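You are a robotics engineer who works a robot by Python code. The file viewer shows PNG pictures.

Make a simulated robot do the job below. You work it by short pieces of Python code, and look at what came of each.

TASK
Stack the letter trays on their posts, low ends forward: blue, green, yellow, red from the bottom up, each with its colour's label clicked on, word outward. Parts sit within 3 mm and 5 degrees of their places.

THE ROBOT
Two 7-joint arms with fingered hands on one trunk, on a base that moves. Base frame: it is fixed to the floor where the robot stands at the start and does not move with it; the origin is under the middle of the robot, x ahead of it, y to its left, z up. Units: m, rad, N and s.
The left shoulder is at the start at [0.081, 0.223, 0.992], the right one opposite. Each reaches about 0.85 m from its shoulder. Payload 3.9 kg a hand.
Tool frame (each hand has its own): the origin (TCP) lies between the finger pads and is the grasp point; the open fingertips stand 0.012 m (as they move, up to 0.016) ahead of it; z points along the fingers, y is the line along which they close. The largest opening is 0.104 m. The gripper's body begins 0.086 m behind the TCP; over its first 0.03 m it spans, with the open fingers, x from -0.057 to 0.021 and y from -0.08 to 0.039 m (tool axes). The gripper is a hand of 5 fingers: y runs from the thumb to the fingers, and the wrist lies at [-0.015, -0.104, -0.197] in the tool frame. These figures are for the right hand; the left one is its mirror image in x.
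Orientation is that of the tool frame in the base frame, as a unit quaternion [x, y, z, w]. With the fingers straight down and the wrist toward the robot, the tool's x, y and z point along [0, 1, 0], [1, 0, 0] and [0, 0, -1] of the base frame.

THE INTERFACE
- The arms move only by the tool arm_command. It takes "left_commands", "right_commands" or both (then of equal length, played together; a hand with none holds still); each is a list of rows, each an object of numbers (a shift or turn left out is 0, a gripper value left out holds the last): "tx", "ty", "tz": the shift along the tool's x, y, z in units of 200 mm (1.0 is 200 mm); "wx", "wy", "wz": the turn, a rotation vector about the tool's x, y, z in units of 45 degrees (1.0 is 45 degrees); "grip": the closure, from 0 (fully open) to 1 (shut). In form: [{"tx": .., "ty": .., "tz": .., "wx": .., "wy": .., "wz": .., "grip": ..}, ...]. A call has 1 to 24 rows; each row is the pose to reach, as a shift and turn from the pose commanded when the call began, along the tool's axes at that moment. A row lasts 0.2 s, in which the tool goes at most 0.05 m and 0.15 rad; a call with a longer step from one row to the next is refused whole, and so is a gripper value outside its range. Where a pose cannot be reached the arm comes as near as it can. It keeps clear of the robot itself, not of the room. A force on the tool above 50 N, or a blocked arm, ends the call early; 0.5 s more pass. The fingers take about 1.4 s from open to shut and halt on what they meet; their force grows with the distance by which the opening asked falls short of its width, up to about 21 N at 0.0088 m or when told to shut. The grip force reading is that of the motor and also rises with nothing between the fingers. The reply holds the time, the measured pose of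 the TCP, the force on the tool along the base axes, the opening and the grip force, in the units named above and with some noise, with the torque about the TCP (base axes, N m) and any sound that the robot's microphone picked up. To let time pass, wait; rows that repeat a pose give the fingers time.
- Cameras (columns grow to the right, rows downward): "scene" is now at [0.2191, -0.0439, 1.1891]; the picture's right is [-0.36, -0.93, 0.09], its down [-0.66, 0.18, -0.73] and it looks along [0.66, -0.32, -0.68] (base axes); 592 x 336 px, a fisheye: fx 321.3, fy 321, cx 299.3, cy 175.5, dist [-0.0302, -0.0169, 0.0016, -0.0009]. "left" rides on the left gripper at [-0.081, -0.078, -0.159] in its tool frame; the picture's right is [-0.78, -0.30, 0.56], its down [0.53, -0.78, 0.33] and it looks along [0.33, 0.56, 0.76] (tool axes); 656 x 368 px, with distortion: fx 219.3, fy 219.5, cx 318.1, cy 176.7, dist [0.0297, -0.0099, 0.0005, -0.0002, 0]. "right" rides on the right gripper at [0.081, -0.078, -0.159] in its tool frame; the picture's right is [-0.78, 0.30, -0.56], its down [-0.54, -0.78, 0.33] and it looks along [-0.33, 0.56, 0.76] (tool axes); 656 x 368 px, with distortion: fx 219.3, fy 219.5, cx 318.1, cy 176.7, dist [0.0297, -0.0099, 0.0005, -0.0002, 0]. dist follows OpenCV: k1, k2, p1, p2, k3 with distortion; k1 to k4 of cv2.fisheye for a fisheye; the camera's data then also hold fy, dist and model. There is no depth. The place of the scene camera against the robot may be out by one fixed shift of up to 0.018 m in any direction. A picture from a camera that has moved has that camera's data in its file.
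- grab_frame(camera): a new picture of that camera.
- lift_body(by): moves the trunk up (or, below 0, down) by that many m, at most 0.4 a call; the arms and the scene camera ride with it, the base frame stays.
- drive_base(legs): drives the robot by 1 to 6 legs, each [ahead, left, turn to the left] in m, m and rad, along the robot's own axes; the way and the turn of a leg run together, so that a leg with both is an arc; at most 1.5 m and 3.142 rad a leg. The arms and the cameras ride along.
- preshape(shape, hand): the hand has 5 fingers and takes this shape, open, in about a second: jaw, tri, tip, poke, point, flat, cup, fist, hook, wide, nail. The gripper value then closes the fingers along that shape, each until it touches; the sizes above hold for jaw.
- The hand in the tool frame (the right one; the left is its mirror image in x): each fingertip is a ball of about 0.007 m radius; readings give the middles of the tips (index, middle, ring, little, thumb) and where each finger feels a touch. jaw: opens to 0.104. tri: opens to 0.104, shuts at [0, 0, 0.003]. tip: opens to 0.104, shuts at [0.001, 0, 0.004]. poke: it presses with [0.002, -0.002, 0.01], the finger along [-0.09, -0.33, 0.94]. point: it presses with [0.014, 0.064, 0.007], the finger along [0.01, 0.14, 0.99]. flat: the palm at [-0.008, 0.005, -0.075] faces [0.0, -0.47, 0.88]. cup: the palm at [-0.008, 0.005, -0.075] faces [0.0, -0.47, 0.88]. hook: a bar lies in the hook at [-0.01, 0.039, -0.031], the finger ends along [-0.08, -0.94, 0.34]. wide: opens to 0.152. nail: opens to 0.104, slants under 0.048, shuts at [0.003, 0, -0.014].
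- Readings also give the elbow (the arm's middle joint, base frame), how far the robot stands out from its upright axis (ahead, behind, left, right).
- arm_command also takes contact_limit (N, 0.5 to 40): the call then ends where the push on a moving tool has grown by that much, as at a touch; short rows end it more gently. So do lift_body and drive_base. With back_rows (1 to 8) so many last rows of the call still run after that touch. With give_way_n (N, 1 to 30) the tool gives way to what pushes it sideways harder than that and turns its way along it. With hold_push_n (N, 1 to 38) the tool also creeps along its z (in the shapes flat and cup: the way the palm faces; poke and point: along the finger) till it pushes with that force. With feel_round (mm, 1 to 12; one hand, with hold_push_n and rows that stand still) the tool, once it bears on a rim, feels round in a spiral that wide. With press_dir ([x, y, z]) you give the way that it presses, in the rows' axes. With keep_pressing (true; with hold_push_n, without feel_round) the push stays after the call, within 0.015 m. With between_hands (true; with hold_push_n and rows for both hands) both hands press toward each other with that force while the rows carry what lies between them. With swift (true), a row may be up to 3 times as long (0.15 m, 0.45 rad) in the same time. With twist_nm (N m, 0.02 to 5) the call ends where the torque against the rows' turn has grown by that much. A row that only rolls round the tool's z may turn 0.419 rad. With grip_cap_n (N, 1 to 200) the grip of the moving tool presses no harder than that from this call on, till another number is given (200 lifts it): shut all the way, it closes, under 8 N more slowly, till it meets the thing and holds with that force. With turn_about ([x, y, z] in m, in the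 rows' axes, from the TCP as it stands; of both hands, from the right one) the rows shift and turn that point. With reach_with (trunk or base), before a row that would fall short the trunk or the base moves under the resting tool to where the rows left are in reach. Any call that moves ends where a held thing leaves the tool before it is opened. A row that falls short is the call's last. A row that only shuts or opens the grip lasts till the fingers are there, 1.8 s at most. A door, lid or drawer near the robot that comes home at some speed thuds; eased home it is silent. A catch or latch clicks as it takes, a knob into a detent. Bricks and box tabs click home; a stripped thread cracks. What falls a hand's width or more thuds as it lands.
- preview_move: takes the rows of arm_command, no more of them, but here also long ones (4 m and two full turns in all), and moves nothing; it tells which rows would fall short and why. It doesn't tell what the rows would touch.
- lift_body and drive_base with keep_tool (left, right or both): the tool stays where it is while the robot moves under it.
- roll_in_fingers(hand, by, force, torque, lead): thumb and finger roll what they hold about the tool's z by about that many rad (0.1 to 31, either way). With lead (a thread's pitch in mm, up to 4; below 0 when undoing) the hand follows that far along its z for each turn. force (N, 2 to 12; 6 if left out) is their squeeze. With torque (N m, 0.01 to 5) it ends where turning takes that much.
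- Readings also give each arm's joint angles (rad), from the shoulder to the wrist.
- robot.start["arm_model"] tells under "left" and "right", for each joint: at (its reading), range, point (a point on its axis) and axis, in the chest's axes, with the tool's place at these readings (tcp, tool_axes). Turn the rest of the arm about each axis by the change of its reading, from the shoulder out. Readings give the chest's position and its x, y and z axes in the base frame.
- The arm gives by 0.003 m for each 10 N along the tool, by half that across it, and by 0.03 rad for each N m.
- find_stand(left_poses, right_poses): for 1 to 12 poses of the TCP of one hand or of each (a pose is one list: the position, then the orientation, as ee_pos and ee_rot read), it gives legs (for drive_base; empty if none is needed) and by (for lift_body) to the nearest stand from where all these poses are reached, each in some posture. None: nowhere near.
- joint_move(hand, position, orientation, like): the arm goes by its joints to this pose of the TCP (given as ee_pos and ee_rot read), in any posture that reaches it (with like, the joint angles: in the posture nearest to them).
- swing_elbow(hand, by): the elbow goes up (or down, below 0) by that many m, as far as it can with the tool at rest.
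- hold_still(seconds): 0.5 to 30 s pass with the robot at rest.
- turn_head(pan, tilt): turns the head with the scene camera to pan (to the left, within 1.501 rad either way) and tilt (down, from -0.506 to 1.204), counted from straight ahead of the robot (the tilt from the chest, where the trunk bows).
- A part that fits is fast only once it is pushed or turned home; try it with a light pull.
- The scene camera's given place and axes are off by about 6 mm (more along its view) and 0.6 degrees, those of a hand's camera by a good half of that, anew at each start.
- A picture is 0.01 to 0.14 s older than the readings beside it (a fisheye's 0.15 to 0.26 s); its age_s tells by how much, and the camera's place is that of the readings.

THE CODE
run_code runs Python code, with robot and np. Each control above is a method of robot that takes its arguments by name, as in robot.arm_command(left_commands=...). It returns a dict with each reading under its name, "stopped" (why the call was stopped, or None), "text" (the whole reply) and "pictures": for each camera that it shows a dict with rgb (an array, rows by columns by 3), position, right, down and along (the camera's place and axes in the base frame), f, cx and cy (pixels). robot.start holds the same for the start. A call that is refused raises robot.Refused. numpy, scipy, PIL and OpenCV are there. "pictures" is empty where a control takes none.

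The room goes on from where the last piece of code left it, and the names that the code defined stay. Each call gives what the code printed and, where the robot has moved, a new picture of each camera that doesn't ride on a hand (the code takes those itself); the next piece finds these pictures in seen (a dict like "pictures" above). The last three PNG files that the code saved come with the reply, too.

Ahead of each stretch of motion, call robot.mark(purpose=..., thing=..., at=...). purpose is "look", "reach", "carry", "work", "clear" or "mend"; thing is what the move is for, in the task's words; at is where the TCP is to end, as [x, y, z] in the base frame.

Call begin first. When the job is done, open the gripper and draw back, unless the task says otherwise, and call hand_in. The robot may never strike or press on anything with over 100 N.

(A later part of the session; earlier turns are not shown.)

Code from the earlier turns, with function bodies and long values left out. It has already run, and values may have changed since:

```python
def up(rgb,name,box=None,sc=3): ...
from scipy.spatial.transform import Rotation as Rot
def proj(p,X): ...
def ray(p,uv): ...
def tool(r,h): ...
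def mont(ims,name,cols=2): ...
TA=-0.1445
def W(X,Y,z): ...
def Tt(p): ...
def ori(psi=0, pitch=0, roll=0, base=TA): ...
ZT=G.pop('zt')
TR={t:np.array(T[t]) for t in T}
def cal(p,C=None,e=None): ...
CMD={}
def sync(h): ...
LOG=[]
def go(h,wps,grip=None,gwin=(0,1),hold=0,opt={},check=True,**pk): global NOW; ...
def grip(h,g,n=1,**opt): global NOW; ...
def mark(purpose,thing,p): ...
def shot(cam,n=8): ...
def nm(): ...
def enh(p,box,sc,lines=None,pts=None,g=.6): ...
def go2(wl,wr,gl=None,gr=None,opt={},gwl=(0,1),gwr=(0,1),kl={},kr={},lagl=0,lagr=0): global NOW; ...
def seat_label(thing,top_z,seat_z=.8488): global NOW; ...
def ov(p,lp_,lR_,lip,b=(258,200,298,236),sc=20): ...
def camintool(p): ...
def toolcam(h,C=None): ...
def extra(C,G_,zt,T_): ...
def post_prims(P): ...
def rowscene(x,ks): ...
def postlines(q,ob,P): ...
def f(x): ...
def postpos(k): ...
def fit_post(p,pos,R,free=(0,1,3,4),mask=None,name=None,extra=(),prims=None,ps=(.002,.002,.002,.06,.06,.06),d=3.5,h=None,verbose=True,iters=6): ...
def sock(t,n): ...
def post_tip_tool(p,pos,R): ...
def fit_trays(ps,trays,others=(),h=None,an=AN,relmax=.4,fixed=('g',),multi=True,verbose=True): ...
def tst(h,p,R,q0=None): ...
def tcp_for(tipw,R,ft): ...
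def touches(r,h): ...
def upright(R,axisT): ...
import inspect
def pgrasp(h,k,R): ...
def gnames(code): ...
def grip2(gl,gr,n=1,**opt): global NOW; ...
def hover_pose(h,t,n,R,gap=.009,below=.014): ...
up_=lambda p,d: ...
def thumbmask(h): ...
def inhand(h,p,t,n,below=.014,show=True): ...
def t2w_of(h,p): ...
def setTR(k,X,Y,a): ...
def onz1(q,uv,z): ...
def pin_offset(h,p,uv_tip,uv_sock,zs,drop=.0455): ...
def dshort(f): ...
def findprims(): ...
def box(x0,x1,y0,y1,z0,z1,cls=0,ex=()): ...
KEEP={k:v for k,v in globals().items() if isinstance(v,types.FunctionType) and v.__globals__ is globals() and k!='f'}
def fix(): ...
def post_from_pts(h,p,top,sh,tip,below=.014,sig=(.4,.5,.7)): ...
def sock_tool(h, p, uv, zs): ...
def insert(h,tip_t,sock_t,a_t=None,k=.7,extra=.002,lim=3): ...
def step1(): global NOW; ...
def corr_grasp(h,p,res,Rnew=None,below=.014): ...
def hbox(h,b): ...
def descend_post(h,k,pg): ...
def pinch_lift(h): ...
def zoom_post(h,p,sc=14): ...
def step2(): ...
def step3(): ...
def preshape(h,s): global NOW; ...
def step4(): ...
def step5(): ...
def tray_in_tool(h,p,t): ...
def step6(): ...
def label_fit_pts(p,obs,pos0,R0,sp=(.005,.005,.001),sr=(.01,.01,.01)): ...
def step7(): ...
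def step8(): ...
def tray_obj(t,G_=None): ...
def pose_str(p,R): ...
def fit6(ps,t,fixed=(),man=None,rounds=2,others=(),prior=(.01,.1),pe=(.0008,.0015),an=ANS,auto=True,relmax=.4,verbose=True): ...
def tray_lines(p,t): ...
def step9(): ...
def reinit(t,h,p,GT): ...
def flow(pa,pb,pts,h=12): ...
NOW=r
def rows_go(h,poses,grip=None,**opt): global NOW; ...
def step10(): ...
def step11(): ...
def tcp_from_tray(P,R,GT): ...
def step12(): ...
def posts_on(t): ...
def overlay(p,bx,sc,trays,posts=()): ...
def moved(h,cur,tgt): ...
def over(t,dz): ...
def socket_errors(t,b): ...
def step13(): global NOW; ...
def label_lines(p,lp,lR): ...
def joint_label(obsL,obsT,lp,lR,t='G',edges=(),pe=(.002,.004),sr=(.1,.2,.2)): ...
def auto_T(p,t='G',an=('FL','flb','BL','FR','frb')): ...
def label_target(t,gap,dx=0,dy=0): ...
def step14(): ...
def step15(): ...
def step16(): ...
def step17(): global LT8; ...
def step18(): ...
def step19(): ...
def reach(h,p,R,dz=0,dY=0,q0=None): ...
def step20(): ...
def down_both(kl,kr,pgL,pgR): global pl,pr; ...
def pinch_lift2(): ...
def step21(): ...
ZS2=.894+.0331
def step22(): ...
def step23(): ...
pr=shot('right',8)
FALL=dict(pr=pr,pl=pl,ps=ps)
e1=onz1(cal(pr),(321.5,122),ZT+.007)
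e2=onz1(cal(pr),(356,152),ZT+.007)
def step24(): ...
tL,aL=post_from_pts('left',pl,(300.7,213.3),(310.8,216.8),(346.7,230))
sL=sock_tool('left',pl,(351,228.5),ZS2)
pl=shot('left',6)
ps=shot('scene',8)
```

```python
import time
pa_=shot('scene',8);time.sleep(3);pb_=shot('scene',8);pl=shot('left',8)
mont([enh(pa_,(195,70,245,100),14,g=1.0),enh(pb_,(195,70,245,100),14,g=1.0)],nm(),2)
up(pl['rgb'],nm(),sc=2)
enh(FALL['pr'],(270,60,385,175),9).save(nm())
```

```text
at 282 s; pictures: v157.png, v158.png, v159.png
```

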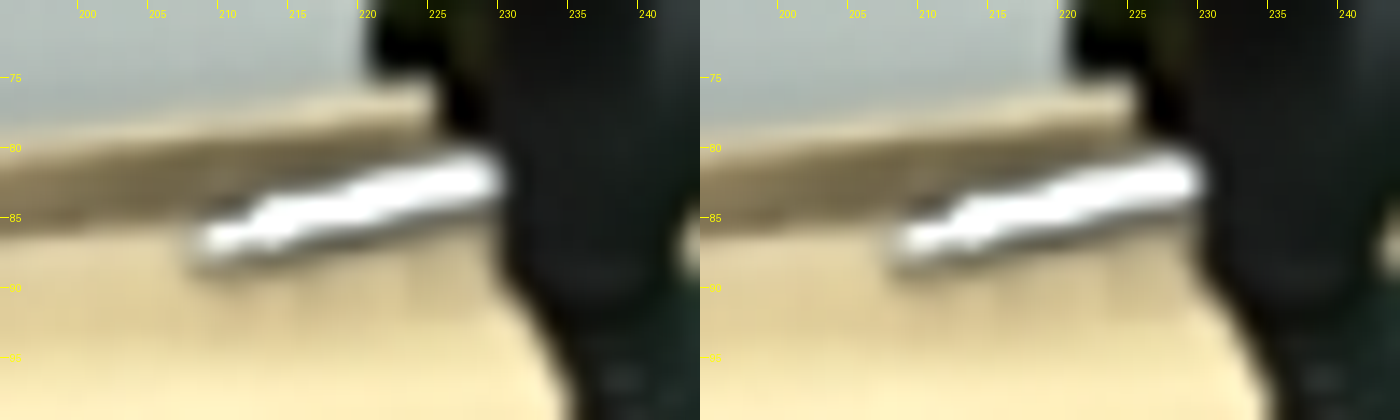

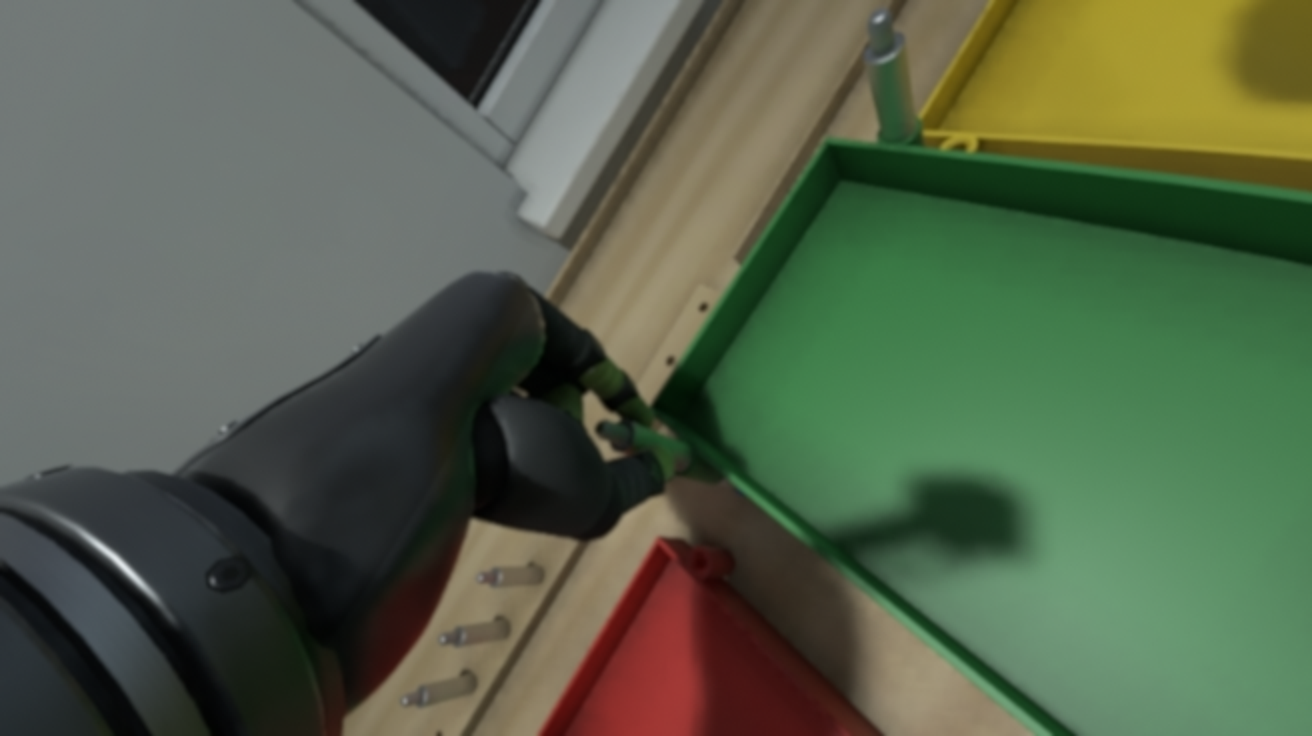

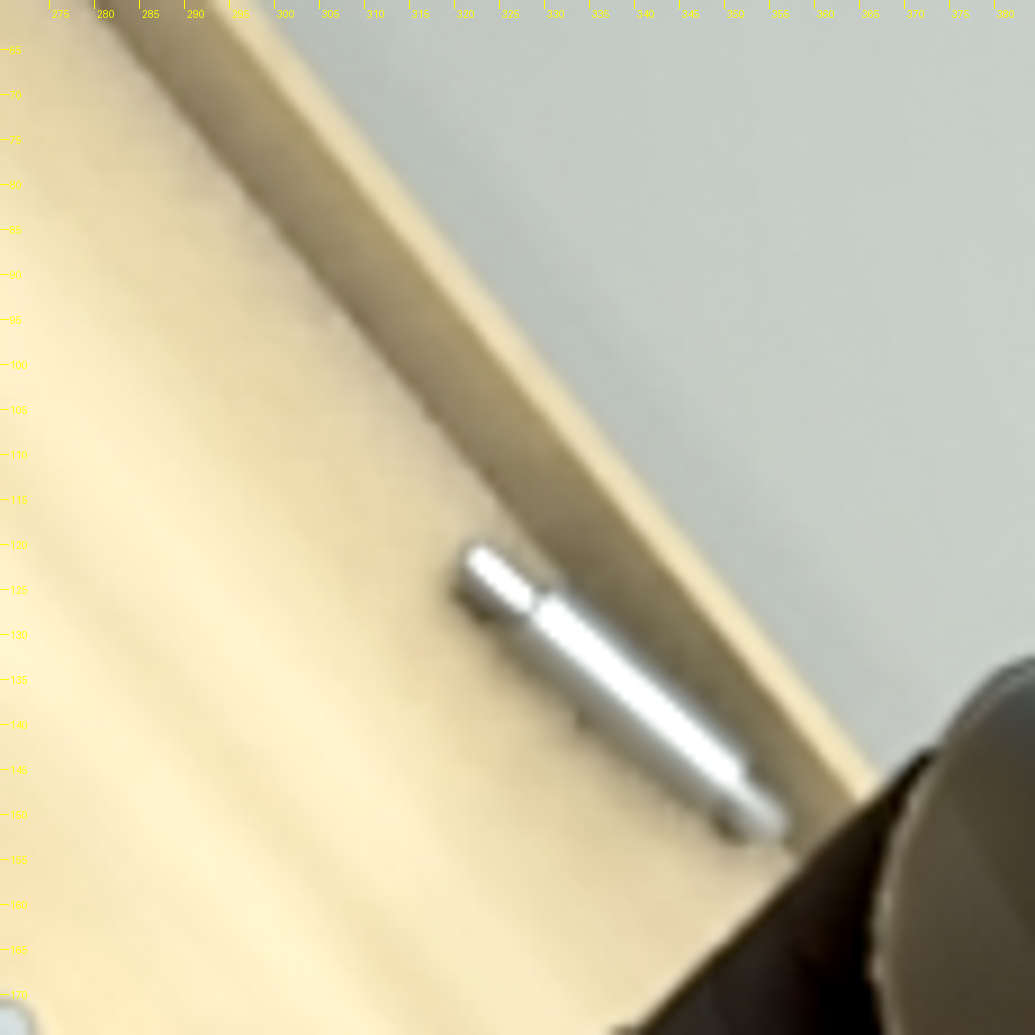

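```python
def step25():
    q=cal(FALL['pr'])
    B=[Tt(onz1(q,uv,ZT)) for uv in[(284,65.5),(325,116),(357,155)]];print(np.round(B,4));X=np.mean([b[0] for b in B])
    def onX(q,uv,X):
        d=Tt(np.array(ray(q,uv)).reshape(3));o=Tt(q['position']);return o+d*(X-o[0])/d[0]
    Tf=[onX(q,uv,X) for uv in[(296,64),(330,108),(364,149)]];print(np.round(Tf,4));zt=np.mean([t[2] for t in Tf])
    print(np.round([Tt(onz1(q,uv,zt)) for uv in[(299,62),(333,105),(367,145)]],4))
    print('post',Tt(onz1(q,(321.5,122),ZT+.007)),Tt(onz1(q,(356,152),ZT+.007)))
    qs=cal(pb_);print('scene post',Tt(onz1(qs,(208,87.5),ZT+.007)),Tt(onz1(qs,(230,82.8),ZT+.007)),'rim foot',Tt(onz1(qs,(200,86.2),ZT)))
    ql=cal(pl);print('sill corners',[np.round(onX(ql,uv,x),3) for uv,x in(((276,120),.97),((260,107),1.0))])
step25()
for psi,pit,rol in((0,0,0),(0,20,0),(0,35,0),(-15,35,0),(15,0,40),(15,0,-40),(15,12,40),(15,12,-40),(-60,0,40),(-60,0,-40),(60,0,40),(60,0,-40)):
    R_=ori(psi,pit,rol);p_=W(.945,-.168,.826)
    print(psi,pit,rol,'z',Tt(R_[:,2]).round(2),'wrist',Tt(p_+R_@[.015,-.104,-.197]).round(3),reach('left',p_,R_),'| trunk -.08',reach('left',p_,R_,-.08)[:26])
print(NOW['stands out'],Tt(np.r_[NOW['robot x, y, heading'][:2],0]))
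```

```text
[[ 0.9669 -0.0477  0.8142]
 [ 0.9662 -0.1417  0.8142]
 [ 0.9659 -0.2212  0.8142]]
[[ 0.9663 -0.0611  0.8328]
 [ 0.9663 -0.1381  0.8308]
 [ 0.9663 -0.2187  0.8317]]
[[ 0.9763 -0.0599  0.8318]
 [ 0.9753 -0.1376  0.8318]
 [ 0.9788 -0.2187  0.8318]]
post [ 0.9426 -0.1454  0.8212] [ 0.96   -0.2147  0.8212]
scene post [ 0.9426 -0.1445  0.8212] [ 0.9552 -0.2043  0.8212] rim foot [ 0.965  -0.1177  0.8142]
sill corners [array([ 0.97 , -0.351,  0.862]), array([ 1.   , -0.356,  0.892])]
0 0 0 z [ 0.  0. -1.] wrist [ 0.841 -0.153  1.023] e0.125 m0.30 elbow0.33 [ 0.44 -0.07  1.04] | trunk -.08 e0.109 m0.30 elbow0.33 [ 0
0 20 0 z [ 0.34  0.   -0.94] wrist [ 0.78  -0.153  0.976] e0.073 m0.16 elbow0.20 [ 0.43 -0.1   1.02] | trunk -.08 e0.051 m0.29 elbow0.32 [ 0
0 35 0 z [ 0.57  0.   -0.82] wrist [ 0.747 -0.153  0.928] e0.043 m0.00 elbow0.07 [ 0.43 -0.12  1.01] | trunk -.08 e0.014 m0.16 elbow0.20 [ 0
-15 35 0 z [ 0.55 -0.15 -0.82] wrist [ 0.757 -0.102  0.928] e0.036 m0.05 elbow0.08 [ 0.43 -0.09  1.02] | trunk -.08 e0.020 m0.03 elbow0.07 [ 0
15 0 40 z [-0.17  0.62 -0.77] wrist [ 0.874 -0.306  0.987] e0.146 m0.27 elbow0.33 [ 0.43 -0.12  1.05] | trunk -.08 e0.137 m0.26 elbow0.33 [ 0
15 0 -40 z [ 0.17 -0.62 -0.77] wrist [ 0.809 -0.062  0.967] e0.112 m0.29 elbow0.32 [ 0.43 -0.05  1.  ] | trunk -.08 e0.088 m0.30 elbow0.33 [ 0
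15 12 40 z [ 0.04  0.66 -0.75] wrist [ 0.833 -0.3    0.967] e0.119 m0.27 elbow0.33 [ 0.43 -0.12  1.04] | trunk -.08 e0.108 m0.26 elbow0.33 [ 0
15 12 -40 z [ 0.36 -0.55 -0.75] wrist [ 0.776 -0.088  0.947] e0.061 m0.15 elbow0.18 [ 0.43 -0.08  1.01] | trunk -.08 e0.051 m0.21 elbow0.24 [ 0
-60 0 40 z [ 0.56  0.32 -0.77] wrist [ 0.793 -0.136  0.987] e0.094 m0.24 elbow0.28 [ 0.43 -0.09  1.02] | trunk -.08 e0.072 m0.00 elbow0.04 [ 0
-60 0 -40 z [-0.56 -0.32 -0.77] wrist [ 1.013 -0.009  0.967] e0.230 m0.30 elbow0.33 [ 0.43 -0.02  1.03] | trunk -.08 e0.220 m0.30 elbow0.33 [ 0
60 0 40 z [-0.56  0.32 -0.77] wrist [ 0.993 -0.316  0.987] e0.220 m0.27 elbow0.33 [ 0.44 -0.12  1.08] | trunk -.08 e0.215 m0.26 elbow0.33 [ 0
60 0 -40 z [ 0.56 -0.32 -0.77] wrist [ 0.773 -0.189  0.967] e0.050 m0.07 elbow0.11 [ 0.43 -0.12  1.03] | trunk -.08 e0.038 m0.06 elbow0.10 [ 0
[0.638, 0.404, 0.405, 0.597] [ 0.0801 -0.2852  0.    ]
at 282 s; pictures: none, as the robot has not moved
```

```python
def P7(p,R): return [float(x) for x in np.r_[p,Rot.from_matrix(R).as_quat()]]
print(robot.start.get('chest position'),robot.start.get('chest axes'),robot.start.get('stands out'))
for r_ in LOG[:12]: print(r_['clock'],r_['stands out'],r_['chest position'],r_['robot x, y, heading'])
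for nme,p_,R_ in (('poke20',W(.955,-.165,.835),ori(0,22)),('pinch -40',W(.90,-.168,.826),ori(15,8,-40)),('pinch -40 near',W(.85,-.168,.826),ori(15,8,-40)),('pinch +40',W(.85,-.185,.826),ori(15,8,40))):
    try:
        o=robot.find_stand(left_poses=[P7(p_,R_)]);print(nme,{k:v for k,v in o.items() if k in('legs','by','text')})
    except Exception as e: print(nme,e)
pr=shot('right',8)
up(pr['rgb'],nm(),sc=2)
```

```text
[0.0428, -0.0029, 1.0027] [[0.9683, 0.0006, -0.2498], [0.0, 1.0, 0.0024], [0.2498, -0.0023, 0.9683]] [0.572, 0.44, 0.28, 0.563]
12.4 [0.758, 0.404, 0.283, 0.451] [0.0373, -0.296, 1.1086] [0.0382, -0.2938, -0.141]
14.8 [0.751, 0.404, 0.283, 0.451] [0.0378, -0.2962, 1.1086] [0.0382, -0.2938, -0.141]
18.4 [0.571, 0.405, 0.284, 0.438] [0.0359, -0.2944, 1.1096] [0.0382, -0.2938, -0.143]
20.4 [0.571, 0.404, 0.284, 0.445] [0.0361, -0.2952, 1.1085] [0.0382, -0.2938, -0.141]
22.3 [0.572, 0.405, 0.284, 0.446] [0.0362, -0.2952, 1.1084] [0.0383, -0.2938, -0.141]
25.5 [0.571, 0.404, 0.284, 0.443] [0.0364, -0.2951, 1.1085] [0.0382, -0.2938, -0.141]
26.2 [0.571, 0.404, 0.284, 0.436] [0.0365, -0.295, 1.1084] [0.0382, -0.2938, -0.141]
35.0 [0.763, 0.404, 0.283, 0.498] [0.0374, -0.297, 1.1086] [0.0382, -0.2938, -0.143]
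37.2 [0.752, 0.404, 0.282, 0.498] [0.0379, -0.2972, 1.1086] [0.0382, -0.2938, -0.141]
41.2 [0.571, 0.406, 0.282, 0.619] [0.0368, -0.2962, 1.1069] [0.0382, -0.2938, -0.143]
44.3 [0.57, 0.406, 0.283, 0.618] [0.0351, -0.2951, 1.1074] [0.0382, -0.2938, -0.143]
45.4 [0.571, 0.406, 0.282, 0.619] [0.036, -0.2966, 1.1071] [0.0382, -0.2938, -0.143]
poke20 {'text': 'legs: [[0.0, 0.0, -0.524]]\nby: -0.2', 'legs': [[0.0, 0.0, -0.524]], 'by': -0.2}
pinch -40 {'text': 'legs: [[0.0, 0.0, -0.262]]\nby: -0.2', 'legs': [[0.0, 0.0, -0.262]], 'by': -0.2}
pinch -40 near {'text': 'legs: []\nby: -0.2', 'legs': [], 'by': -0.2}
pinch +40 {'text': 'legs: [[0.0, 0.0, -0.524]]\nby: -0.2', 'legs': [[0.0, 0.0, -0.524]], 'by': -0.2}
at 282 s; pictures: scene, v160.png
```

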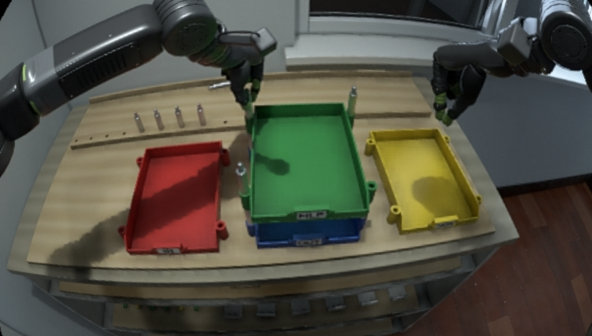

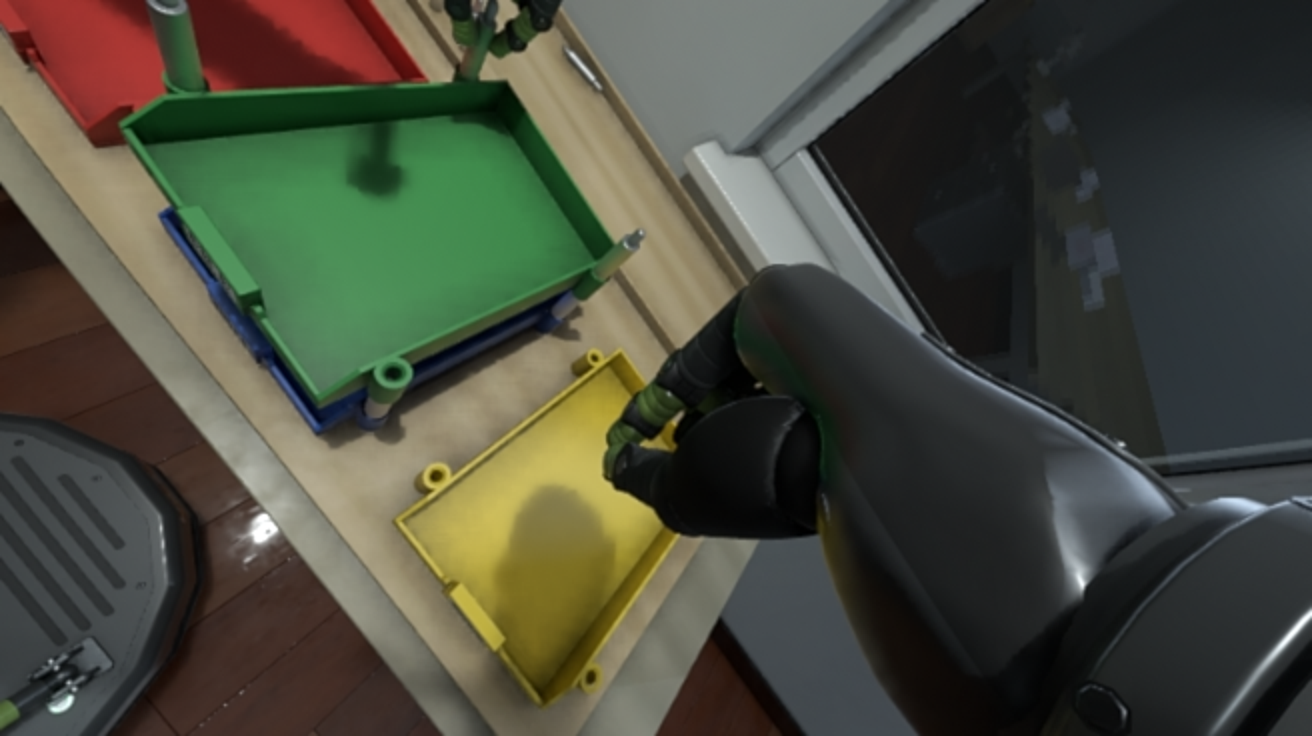

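```python
def step26():
    q=cal(pr)
    pts=[(2,208),(30,211),(55,220),(80,238),(95,256),(98,275),(95,297),(85,318),(70,340),(52,360)]
    for z in(.05,.15,.3): print(z,[tuple(Tt(onz1(q,uv,z))[:2].round(3)) for uv in pts])
    print('table front',[Tt(onz1(q,uv,.80)).round(3) for uv in[(0,95),(110,232),(220,367)]])
step26()
enh(pr,(0,180,230,368),5,g=.5).save(nm())
```

```text
0.05 [(np.float64(0.239), np.float64(-0.044)), (np.float64(0.283), np.float64(-0.087)), (np.float64(0.314), np.float64(-0.148)), (np.float64(0.333), np.float64(-0.242)), (np.float64(0.334), np.float64(-0.322)), (np.float64(0.31), np.float64(-0.385)), (np.float64(0.272), np.float64(-0.443)), (np.float64(0.226), np.float64(-0.482)), (np.float64(0.173), np.float64(-0.511)), (np.float64(0.123), np.float64(-0.528))]
0.15 [(np.float64(0.254), np.float64(-0.084)), (np.float64(0.294), np.float64(-0.123)), (np.float64(0.323), np.float64(-0.179)), (np.float64(0.341), np.float64(-0.264)), (np.float64(0.341), np.float64(-0.338)), (np.float64(0.319), np.float64(-0.395)), (np.float64(0.284), np.float64(-0.448)), (np.float64(0.242), np.float64(-0.483)), (np.float64(0.195), np.float64(-0.51)), (np.float64(0.148), np.float64(-0.525))]
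0.3 [(np.float64(0.278), np.float64(-0.144)), (np.float64(0.312), np.float64(-0.177)), (np.float64(0.337), np.float64(-0.225)), (np.float64(0.352), np.float64(-0.298)), (np.float64(0.352), np.float64(-0.361)), (np.float64(0.333), np.float64(-0.41)), (np.float64(0.304), np.float64(-0.455)), (np.float64(0.267), np.float64(-0.485)), (np.float64(0.227), np.float64(-0.508)), (np.float64(0.187), np.float64(-0.521))]
table front [array([ 0.412, -0.212,  0.8  ]), array([ 0.412, -0.421,  0.8  ]), array([ 0.413, -0.65 ,  0.8  ])]
at 282 s; pictures: v161.png
```

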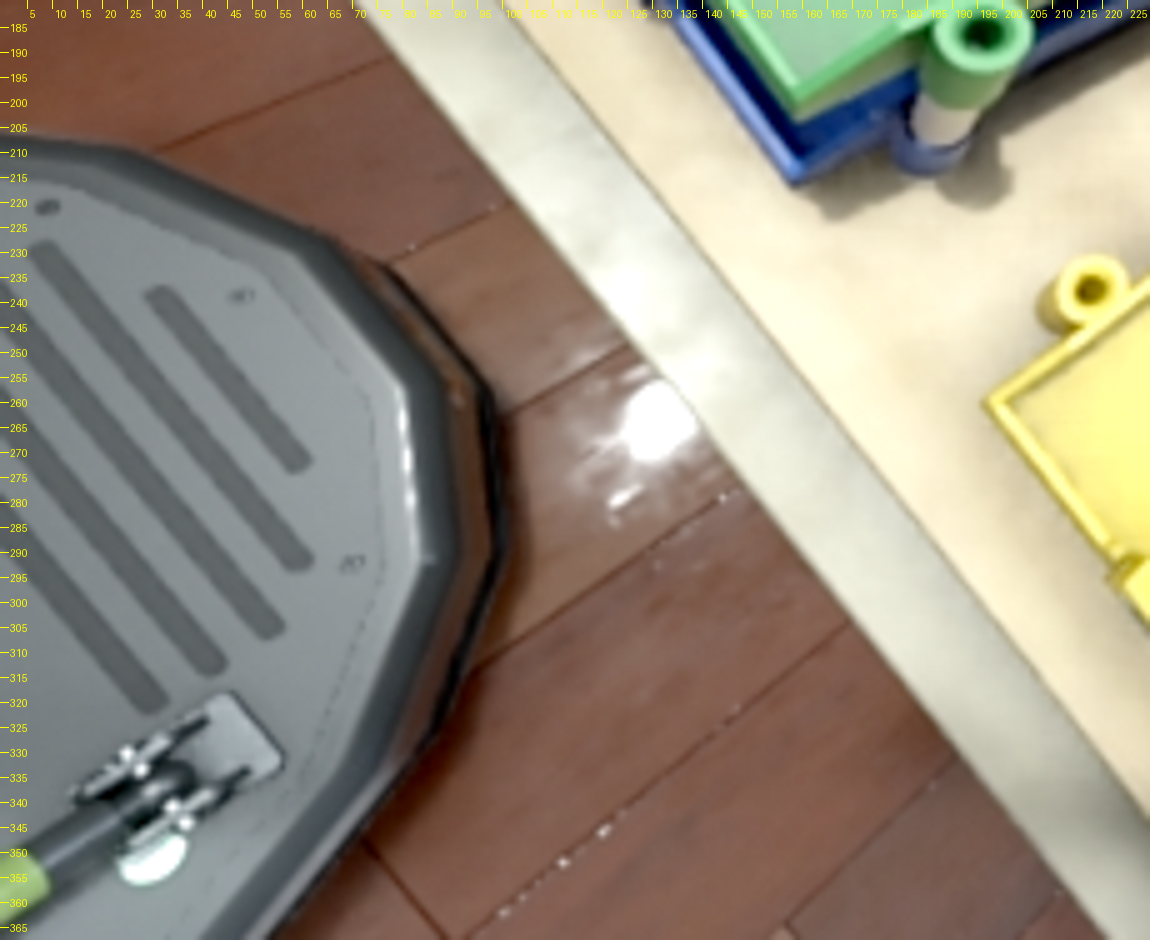

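```python
def step27():
    mark('clear','post in the green tray',up_(CMD['left'][0],.05))
    grip('left',.70,1);sync('left')
    pL,RL=CMD['left'];R8=ori(-22);hL=pgrasp('left',8,R8)+np.array([0,0,.04])
    mark('reach','next post in the rack',hL)
    wl=[(np.r_[pL[:2],1.012],RL),(W(.76,-.16,1.005),ori(-23)),(np.r_[hL[:2],.96],R8),(hL,R8)]
    wr=[(W(.56,-.59,.99),ori(65)),(W(.5793,-.598,.925),ori(90))]
    go2(wl,wr,gr=.3)
    mark('reach','yellow tray',W(.5793,-.598,.825))
    preshape('right','wide')
step27()
pl=shot('left',8)
resL=fit_post(pl,postpos(8),np.eye(3));pgL,ptL=corr_grasp('left',pl,resL);print(ptL*1000)
if np.abs(ptL[:2]).max()<.006:
    pl,resL,ptL=descend_post('left',8,pgL)
    enh(pl,hbox('left',(270,190,350,260)),8).save(nm())
```

```text
left t 284.1 T [ 665.  -270.   961.5] rot [  0.8  -1.2 -29.9] F [-0.3  0.9 -0.2] M [0.02 0.01 0.  ] w 0.0332 gf 0.0 elb [0.42 0.05 1.15] stop None
   > left_mean force: [-0.1, 0.1, 0.03]
   > right_mean force: [-0.24, 0.28, -0.25]
   > left joints allow a turn about the tool's z of: [1.571, -2.094]
   tips [[-0.0011, 0.0222, 0.0044], [0.0084, -0.0041, -0.047], [0.0253, -0.006, -0.056], [0.0353, -0.0083, -0.0629], [0.0009, -0.0236, 0.0026]]
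left t 287.2 T [ 781.3 -151.   905.3] rot [  0.   -0.2 -22.4] F [ 0.4 -0.7  0.4] M [ 0.03  0.03 -0.04] w 0.0332 gf 0.0 elb [0.42 0.05 1.1 ] stop None
   > left joints allow a turn about the tool's z of: [0.698, -1.396]
   > right joints allow a turn about the tool's z of: [4.189, -1.92]
right t 287.2 T [ 581.7 -595.5  926.1] rot [ 0.1 -0.3 89.8] F [-0.3  0.4 -0.4] M [-0.02 -0.   -0.01] w 0.0712 gf 0.0 elb [ 0.3  -0.78  1.11] stop None
   > left joints allow a turn about the tool's z of: [0.698, -1.396]
   > right joints allow a turn about the tool's z of: [4.189, -1.92]
right t 288.1 T [ 581.9 -595.4  926.3] rot [ 0.  -0.2 89.8] F [0.3 0.1 0.5] M [ 0.   -0.01  0.01] w 0.1509 gf 0.0 elb [ 0.3  -0.78  1.11] stop None
[[0.0062, 0.0826, -0.0142], [-0.0118, 0.0768, -0.011], [-0.0275, 0.0761, -0.0123], [-0.0461, 0.07, -0.0299], [0.0002, -0.0833, -0.014]]
post shoulder [ 779.1 -150.6  874. ] tip [ 775.7 -147.8  814.7] lean [ 3.3 -2.7] sd [ 0.3  0.2 10.1 15. ]
[ 0.7656 -2.3423 44.4958]
left t 289.3 T [ 779.8 -150.1  865.1] rot [  0.2  -0.2 -22.4] F [-0.4  0.   0.6] M [ 0.03 -0.04 -0.02] w 0.0332 gf 0.2 elb [0.42 0.05 1.08] stop None
   > left joints allow a turn about the tool's z of: [0.698, -1.396]
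post shoulder [ 778.7 -151.1  874. ] tip [ 774.5 -155.9  814.8] lean [4.1 4.6] sd [ 0.3  0.2 10.8 19.4]
post in tool [-1.8 -1.8  3.2]
at 289 s; pictures: scene, v162.png
```

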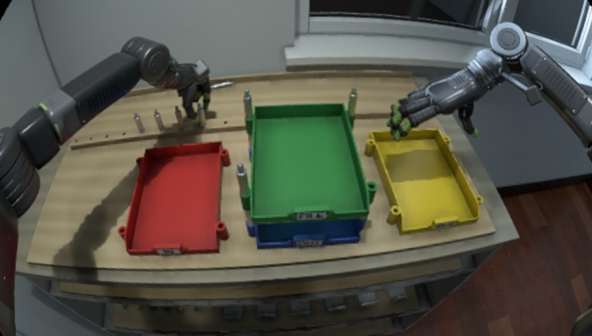

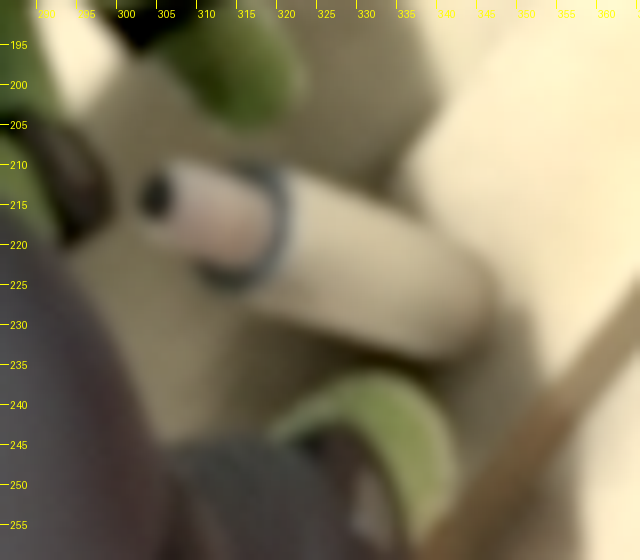

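```python
def px_off(h,uv):
    # post offset in the tool's x,y from the pixel of its shoulder centre (reference: good earlier grasps)
    ref=np.array((314,219.5)) if h=='left' else np.array((321,219.7));tc=toolcam(h);X0=np.array([0,-.001,-.0105])
    J=np.array([(np.array(proj(tc,X0+d)).reshape(2)-np.array(proj(tc,X0)).reshape(2))/1e-3 for d in(np.array([1e-3,0,0]),np.array([0,1e-3,0]))]).T
    return np.linalg.solve(J,np.array(uv)-ref)
def pinch_at(h,off,cap=4.5):
    pc,Rc=CMD[h];p1=pc+Rc@np.array([off[0],off[1],0])
    if np.linalg.norm(off)>.0008: rows_go(h,[(p1,Rc)]*2,grip=[.76,.80])
    r=grip(h,1.,1,grip_cap_n=cap)
    t=[x for x in r.get(h+'_touch',[]) if x is not None];assert len(t)==2 and abs(t[0][0]+t[1][0])<.004,t
    p,R=CMD[h];r=go(h,[(up_(p,.022),R)],step=.008)
    t=[x for x in r.get(h+'_touch',[]) if x is not None];assert len(t)==2
    return p,R
KEEP.update(px_off=px_off,pinch_at=pinch_at)
def step28():
    h='left';off=px_off(h,(314.7,217.3));print(off*1000)
    Rs=ori(-45);hp=hover_pose(h,'G2','FR',Rs)
    mark('carry','post to the green tray',hp)
    p,R=pinch_at(h,off)
    go(h,[(up_(p,.07),R),(W(.70,-.16,.995),ori(-26)),(W(.58,-.245,1.008),ori(-36)),(up_(hp,.02)+W(.01,.025,0),Rs),(hp,Rs)])
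step28()
pl=shot('left',8);zoom_post('left',pl,13)
```

```text
[-1.2394  1.3609]
left t 290.8 T [ 780.6 -153.4  864.5] rot [  0.   -0.2 -22.4] F [ 0.7 -1.2  0.6] M [0.03 0.03 0.02] w 0.0205 gf 0.1 elb [0.43 0.05 1.09] stop None
   > left joints allow a turn about the tool's z of: [0.698, -1.396]
left t 292.2 T [ 780.9 -153.1  864.8] rot [  0.   -0.2 -22.4] F [ 0.6 -0.  -0.3] M [0.   0.   0.01] w 0.0067 gf 4.5 elb [0.43 0.05 1.09] stop None
   > left_mean force: [-0.12, 0.2, 0.32]
   > left_touch: [[-0.0009, 0.0064, 0.004], -, -, -, [-0.0002, -0.006, 0.0028]]
   > right_mean force: [0.18, -0.25, -0.12]
   > left joints allow a turn about the tool's z of: [0.698, -1.396]
   tips [[-0.0009, 0.0124, 0.0051], [0.0089, -0.0042, -0.0519], [0.0252, -0.007, -0.0601], [0.0353, -0.0071, -0.0657], [-0.0004, -0.0113, 0.0029]]
left t 293.7 T [ 780.2 -152.   885.2] rot [  0.   -0.2 -22.4] F [-0.2  0.1 -0.2] M [-0.01 -0.    0.  ] w 0.0065 gf 4.1 elb [0.42 0.05 1.09] stop None
   > left_touch: [[-0.0008, 0.0071, 0.0037], -, -, -, [-0.0004, -0.0066, 0.0032]]
   > left joints allow a turn about the tool's z of: [0.698, -1.396]
left t 297.5 T [ 490.8 -446.7  987.8] rot [ -0.1  -0.5 -45.1] F [-0.6 -0.4  0. ] M [0.01 0.01 0.05] w 0.0065 gf 4.6 elb [ 0.44 -0.06  1.18] stop None
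   > left_touch: [[-0.0014, 0.0074, 0.0036], -, -, -, [-0.0004, -0.0077, 0.0046]]
   > left joints allow a turn about the tool's z of: [2.094, -1.571]
at 297 s; pictures: scene, v163.png
```

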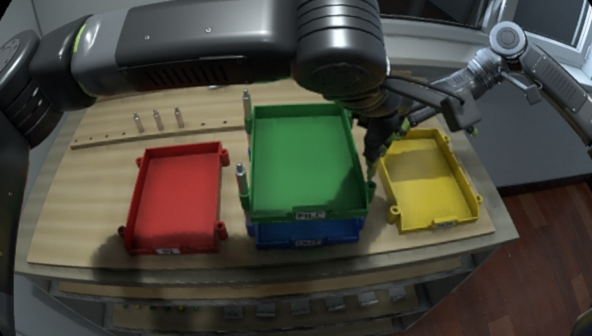

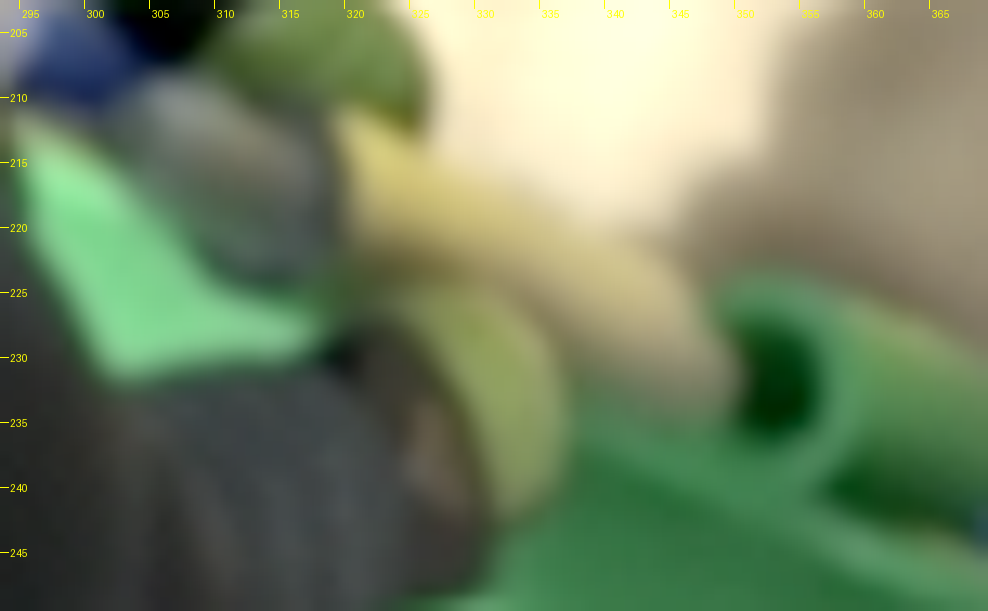

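```python
tL,aL=post_from_pts('left',pl,(303.5,212.5),(313.3,217.5),(348,231.8));sL=sock_tool('left',pl,(352.7,232),ZS2)
print('shift table',(Tt(tool(NOW,'left')[1]@(sL-tL))*1000).round(1))
mark('carry','post into the green front-right socket',up_(CMD['left'][0],-.024))
r=insert('left',tL,sL,aL,extra=.003,lim=2.5)
pl=shot('left',6);pr=shot('right',8)
mont([enh(pl,(291,195,371,255),7)],nm(),1);up(pr['rgb'],nm(),sc=2)
```

```text
left tool: shoulder [ -0.2   0.4 -11.1] tip [-0.1 -2.9 48.3] lean [ 0.1 -3.2] res [-0.1  0.3  0.9 -1.1  0.3 -0.4 -1.5  0.7  1.   0.  -0.9]
shift table [  0.6  -1.  -10.7]
left t 299.5 T [ 491.4 -446.2  962.4] rot [ -1.   -2.1 -45.1] F [0.1 0.5 1. ] M [0.02 0.02 0.01] w 0.0064 gf 4.5 elb [ 0.44 -0.05  1.17] stop stopped in row 7 (left hand): the force on the tool changed by as much as was asked; the commanded pose now lies on the row's line, as far along as the tool got
   > left_touch: [[-0.0002, 0.0069, 0.0036], -, -, -, [0.0003, -0.0068, 0.0031]]
   > left joints allow a turn about the tool's z of: [2.269, -1.571]
   > stopped in row 7 (left hand): the force on the tool changed by as much as was asked; the commanded pose now lies on the row's line, as far along as the tool got
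sank below socket top by 12.0 mm [[-0.0002, 0.0069, 0.0036], None, None, None, [0.0003, -0.0068, 0.0031]]
at 299 s; pictures: scene, v164.png, v165.png
```

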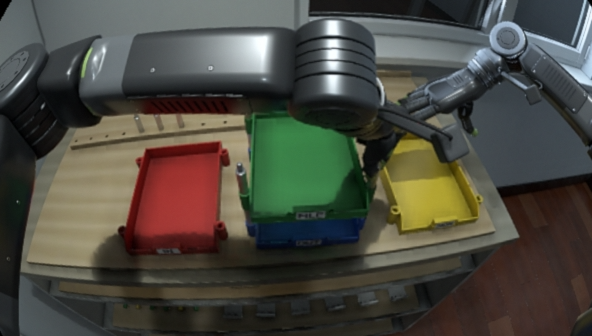

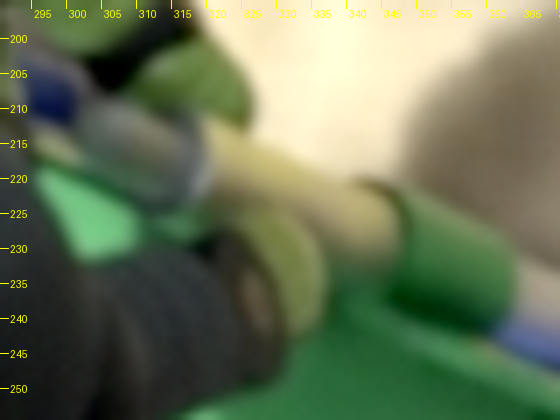

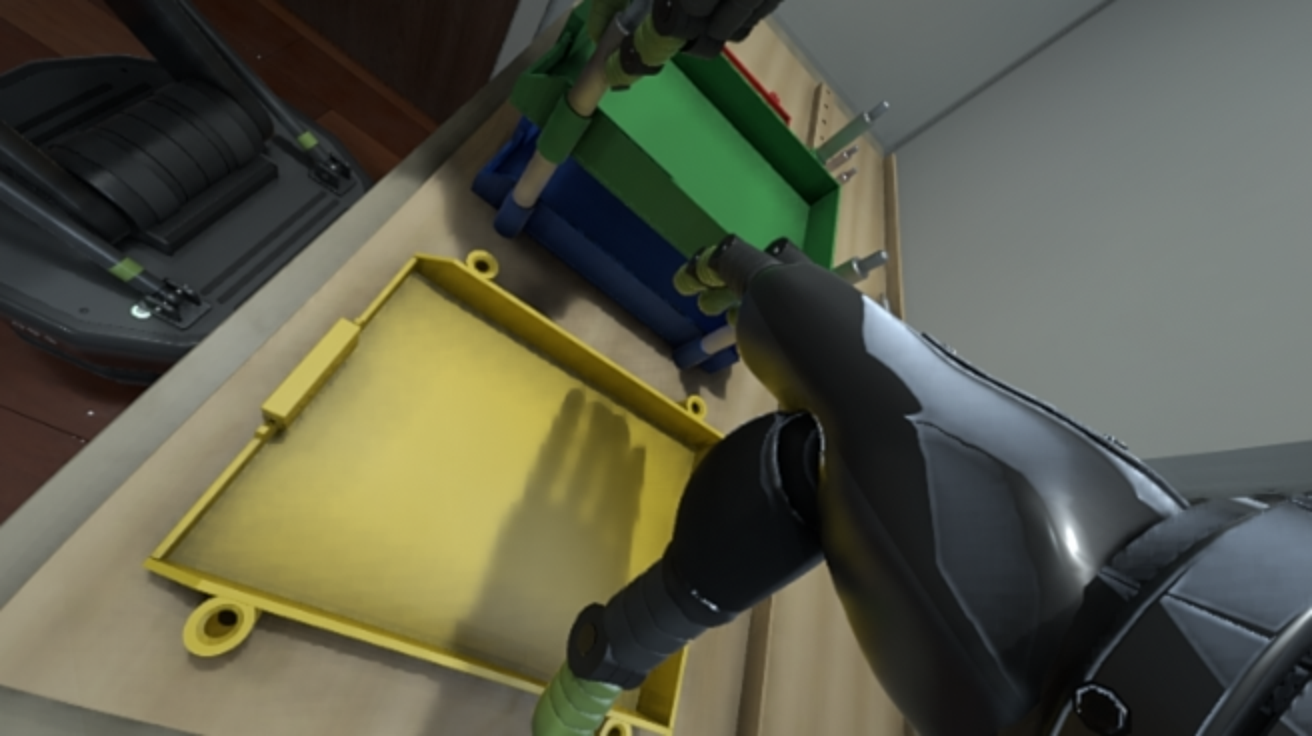

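```python
TR['y3']=TR['y2'].copy();fit_trays([pr],['y3'],fixed=())
def step29():
    tt,tRt=tray_in_tool('right',pr,'y3');print(tt*1000)
    yaw=np.degrees(TR['y3'][2]-TA)
    pc,Rc=CMD['right'];Rm=tool(NOW,'right')[1]
    pt_=pc+Rm@(tt-np.array([0,.0015,0]));pt_[2]=.868
    mark('clear','post in the green tray',up_(CMD['left'][0],.05))
    grip('left',.70,1);sync('left');pL,RL=CMD['left']
    go('left',[(np.r_[pL[:2],1.02],RL)])
    mark('reach','yellow tray',np.r_[pt_[:2],.825])
    r=go2([(W(.52,-.33,1.055),ori(-33)),(W(.50,-.175,1.066),ori(-20))],[(pt_,ori(90+yaw))],gr=.22,gwr=(0,.7),lagr=2)
    print(r['right_fingertips'])
step29()
pr=shot('right',8);pl=shot('left',8);ps=shot('scene',6)
TR['y4']=TR['y3'].copy();fit_trays([pr],['y4'],fixed=());print(tray_in_tool('right',pr,'y4')[0]*1000)
up(pl['rgb'],nm(),sc=2);overlay(pr,(40,60,400,368),3,['y4']).save(nm())
```

```text
y3 [ 580.  -599.6] 0.42
right 4 [-0.3  0.2  0.5 -0.2 -0.1 -0.1]
rms 0.21
[  1.3053  -4.1666 111.2545]
left t 301.4 T [ 490.4 -446.   963.1] rot [ -1.   -2.1 -45.1] F [-0.6 -0.2 -1. ] M [0.01 0.02 0.  ] w 0.0281 gf 0.1 elb [ 0.44 -0.05  1.17] stop None
   > left_mean force: [-0.18, -0.06, 0.38]
   > right_mean force: [0.03, 0.0, -0.03]
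   > left joints allow a turn about the tool's z of: [2.269, -1.571]
   tips [[0.0002, 0.0225, 0.0048], [0.0081, -0.0043, -0.0485], [0.0245, -0.0069, -0.0562], [0.0357, -0.0071, -0.0613], [0.0, -0.0241, 0.0026]]
left t 302.7 T [ 488.6 -445.2 1020.3] rot [ -1.   -2.1 -45.1] F [ 0.8 -0.8  0.2] M [-0.01 -0.02  0.03] w 0.0281 gf 0.0 elb [ 0.43 -0.05  1.19] stop None
   > left joints allow a turn about the tool's z of: [2.269, -1.571]
left t 305.1 T [ 500.4 -175.3 1064.8] rot [ -0.2   0.3 -20.2] F [ 0.  -0.1  0.3] M [-0.03  0.02 -0.01] w 0.0281 gf 0.0 elb [0.34 0.17 1.2 ] stop None
   > left joints allow a turn about the tool's z of: [3.491, -2.618]
   > right joints allow a turn about the tool's z of: [3.84, -1.92]
right t 305.1 T [ 579.7 -600.5  869.2] rot [ 0.  -0.2 90.3] F [-0.7 -0.   0.1] M [-0.01 -0.04  0.02] w 0.1176 gf 0.1 elb [ 0.3  -0.78  1.09] stop None
   > left joints allow a turn about the tool's z of: [3.491, -2.618]
   > right joints allow a turn about the tool's z of: [3.84, -1.92]
[[0.0062, 0.066, -0.0011], [-0.0113, 0.0664, -0.0004], [-0.0262, 0.067, -0.0043], [-0.0423, 0.0649, -0.0242], [0.0007, -0.0675, -0.0022]]
y4 [ 579.  -599.9] 0.32
right 4 [ 0.2 -0.1 -0.2 -0.   0.1 -0. ]
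rms 0.27
[-0.5867  0.6729 55.2836]
at 305 s; pictures: scene, v166.png, v167.png
```

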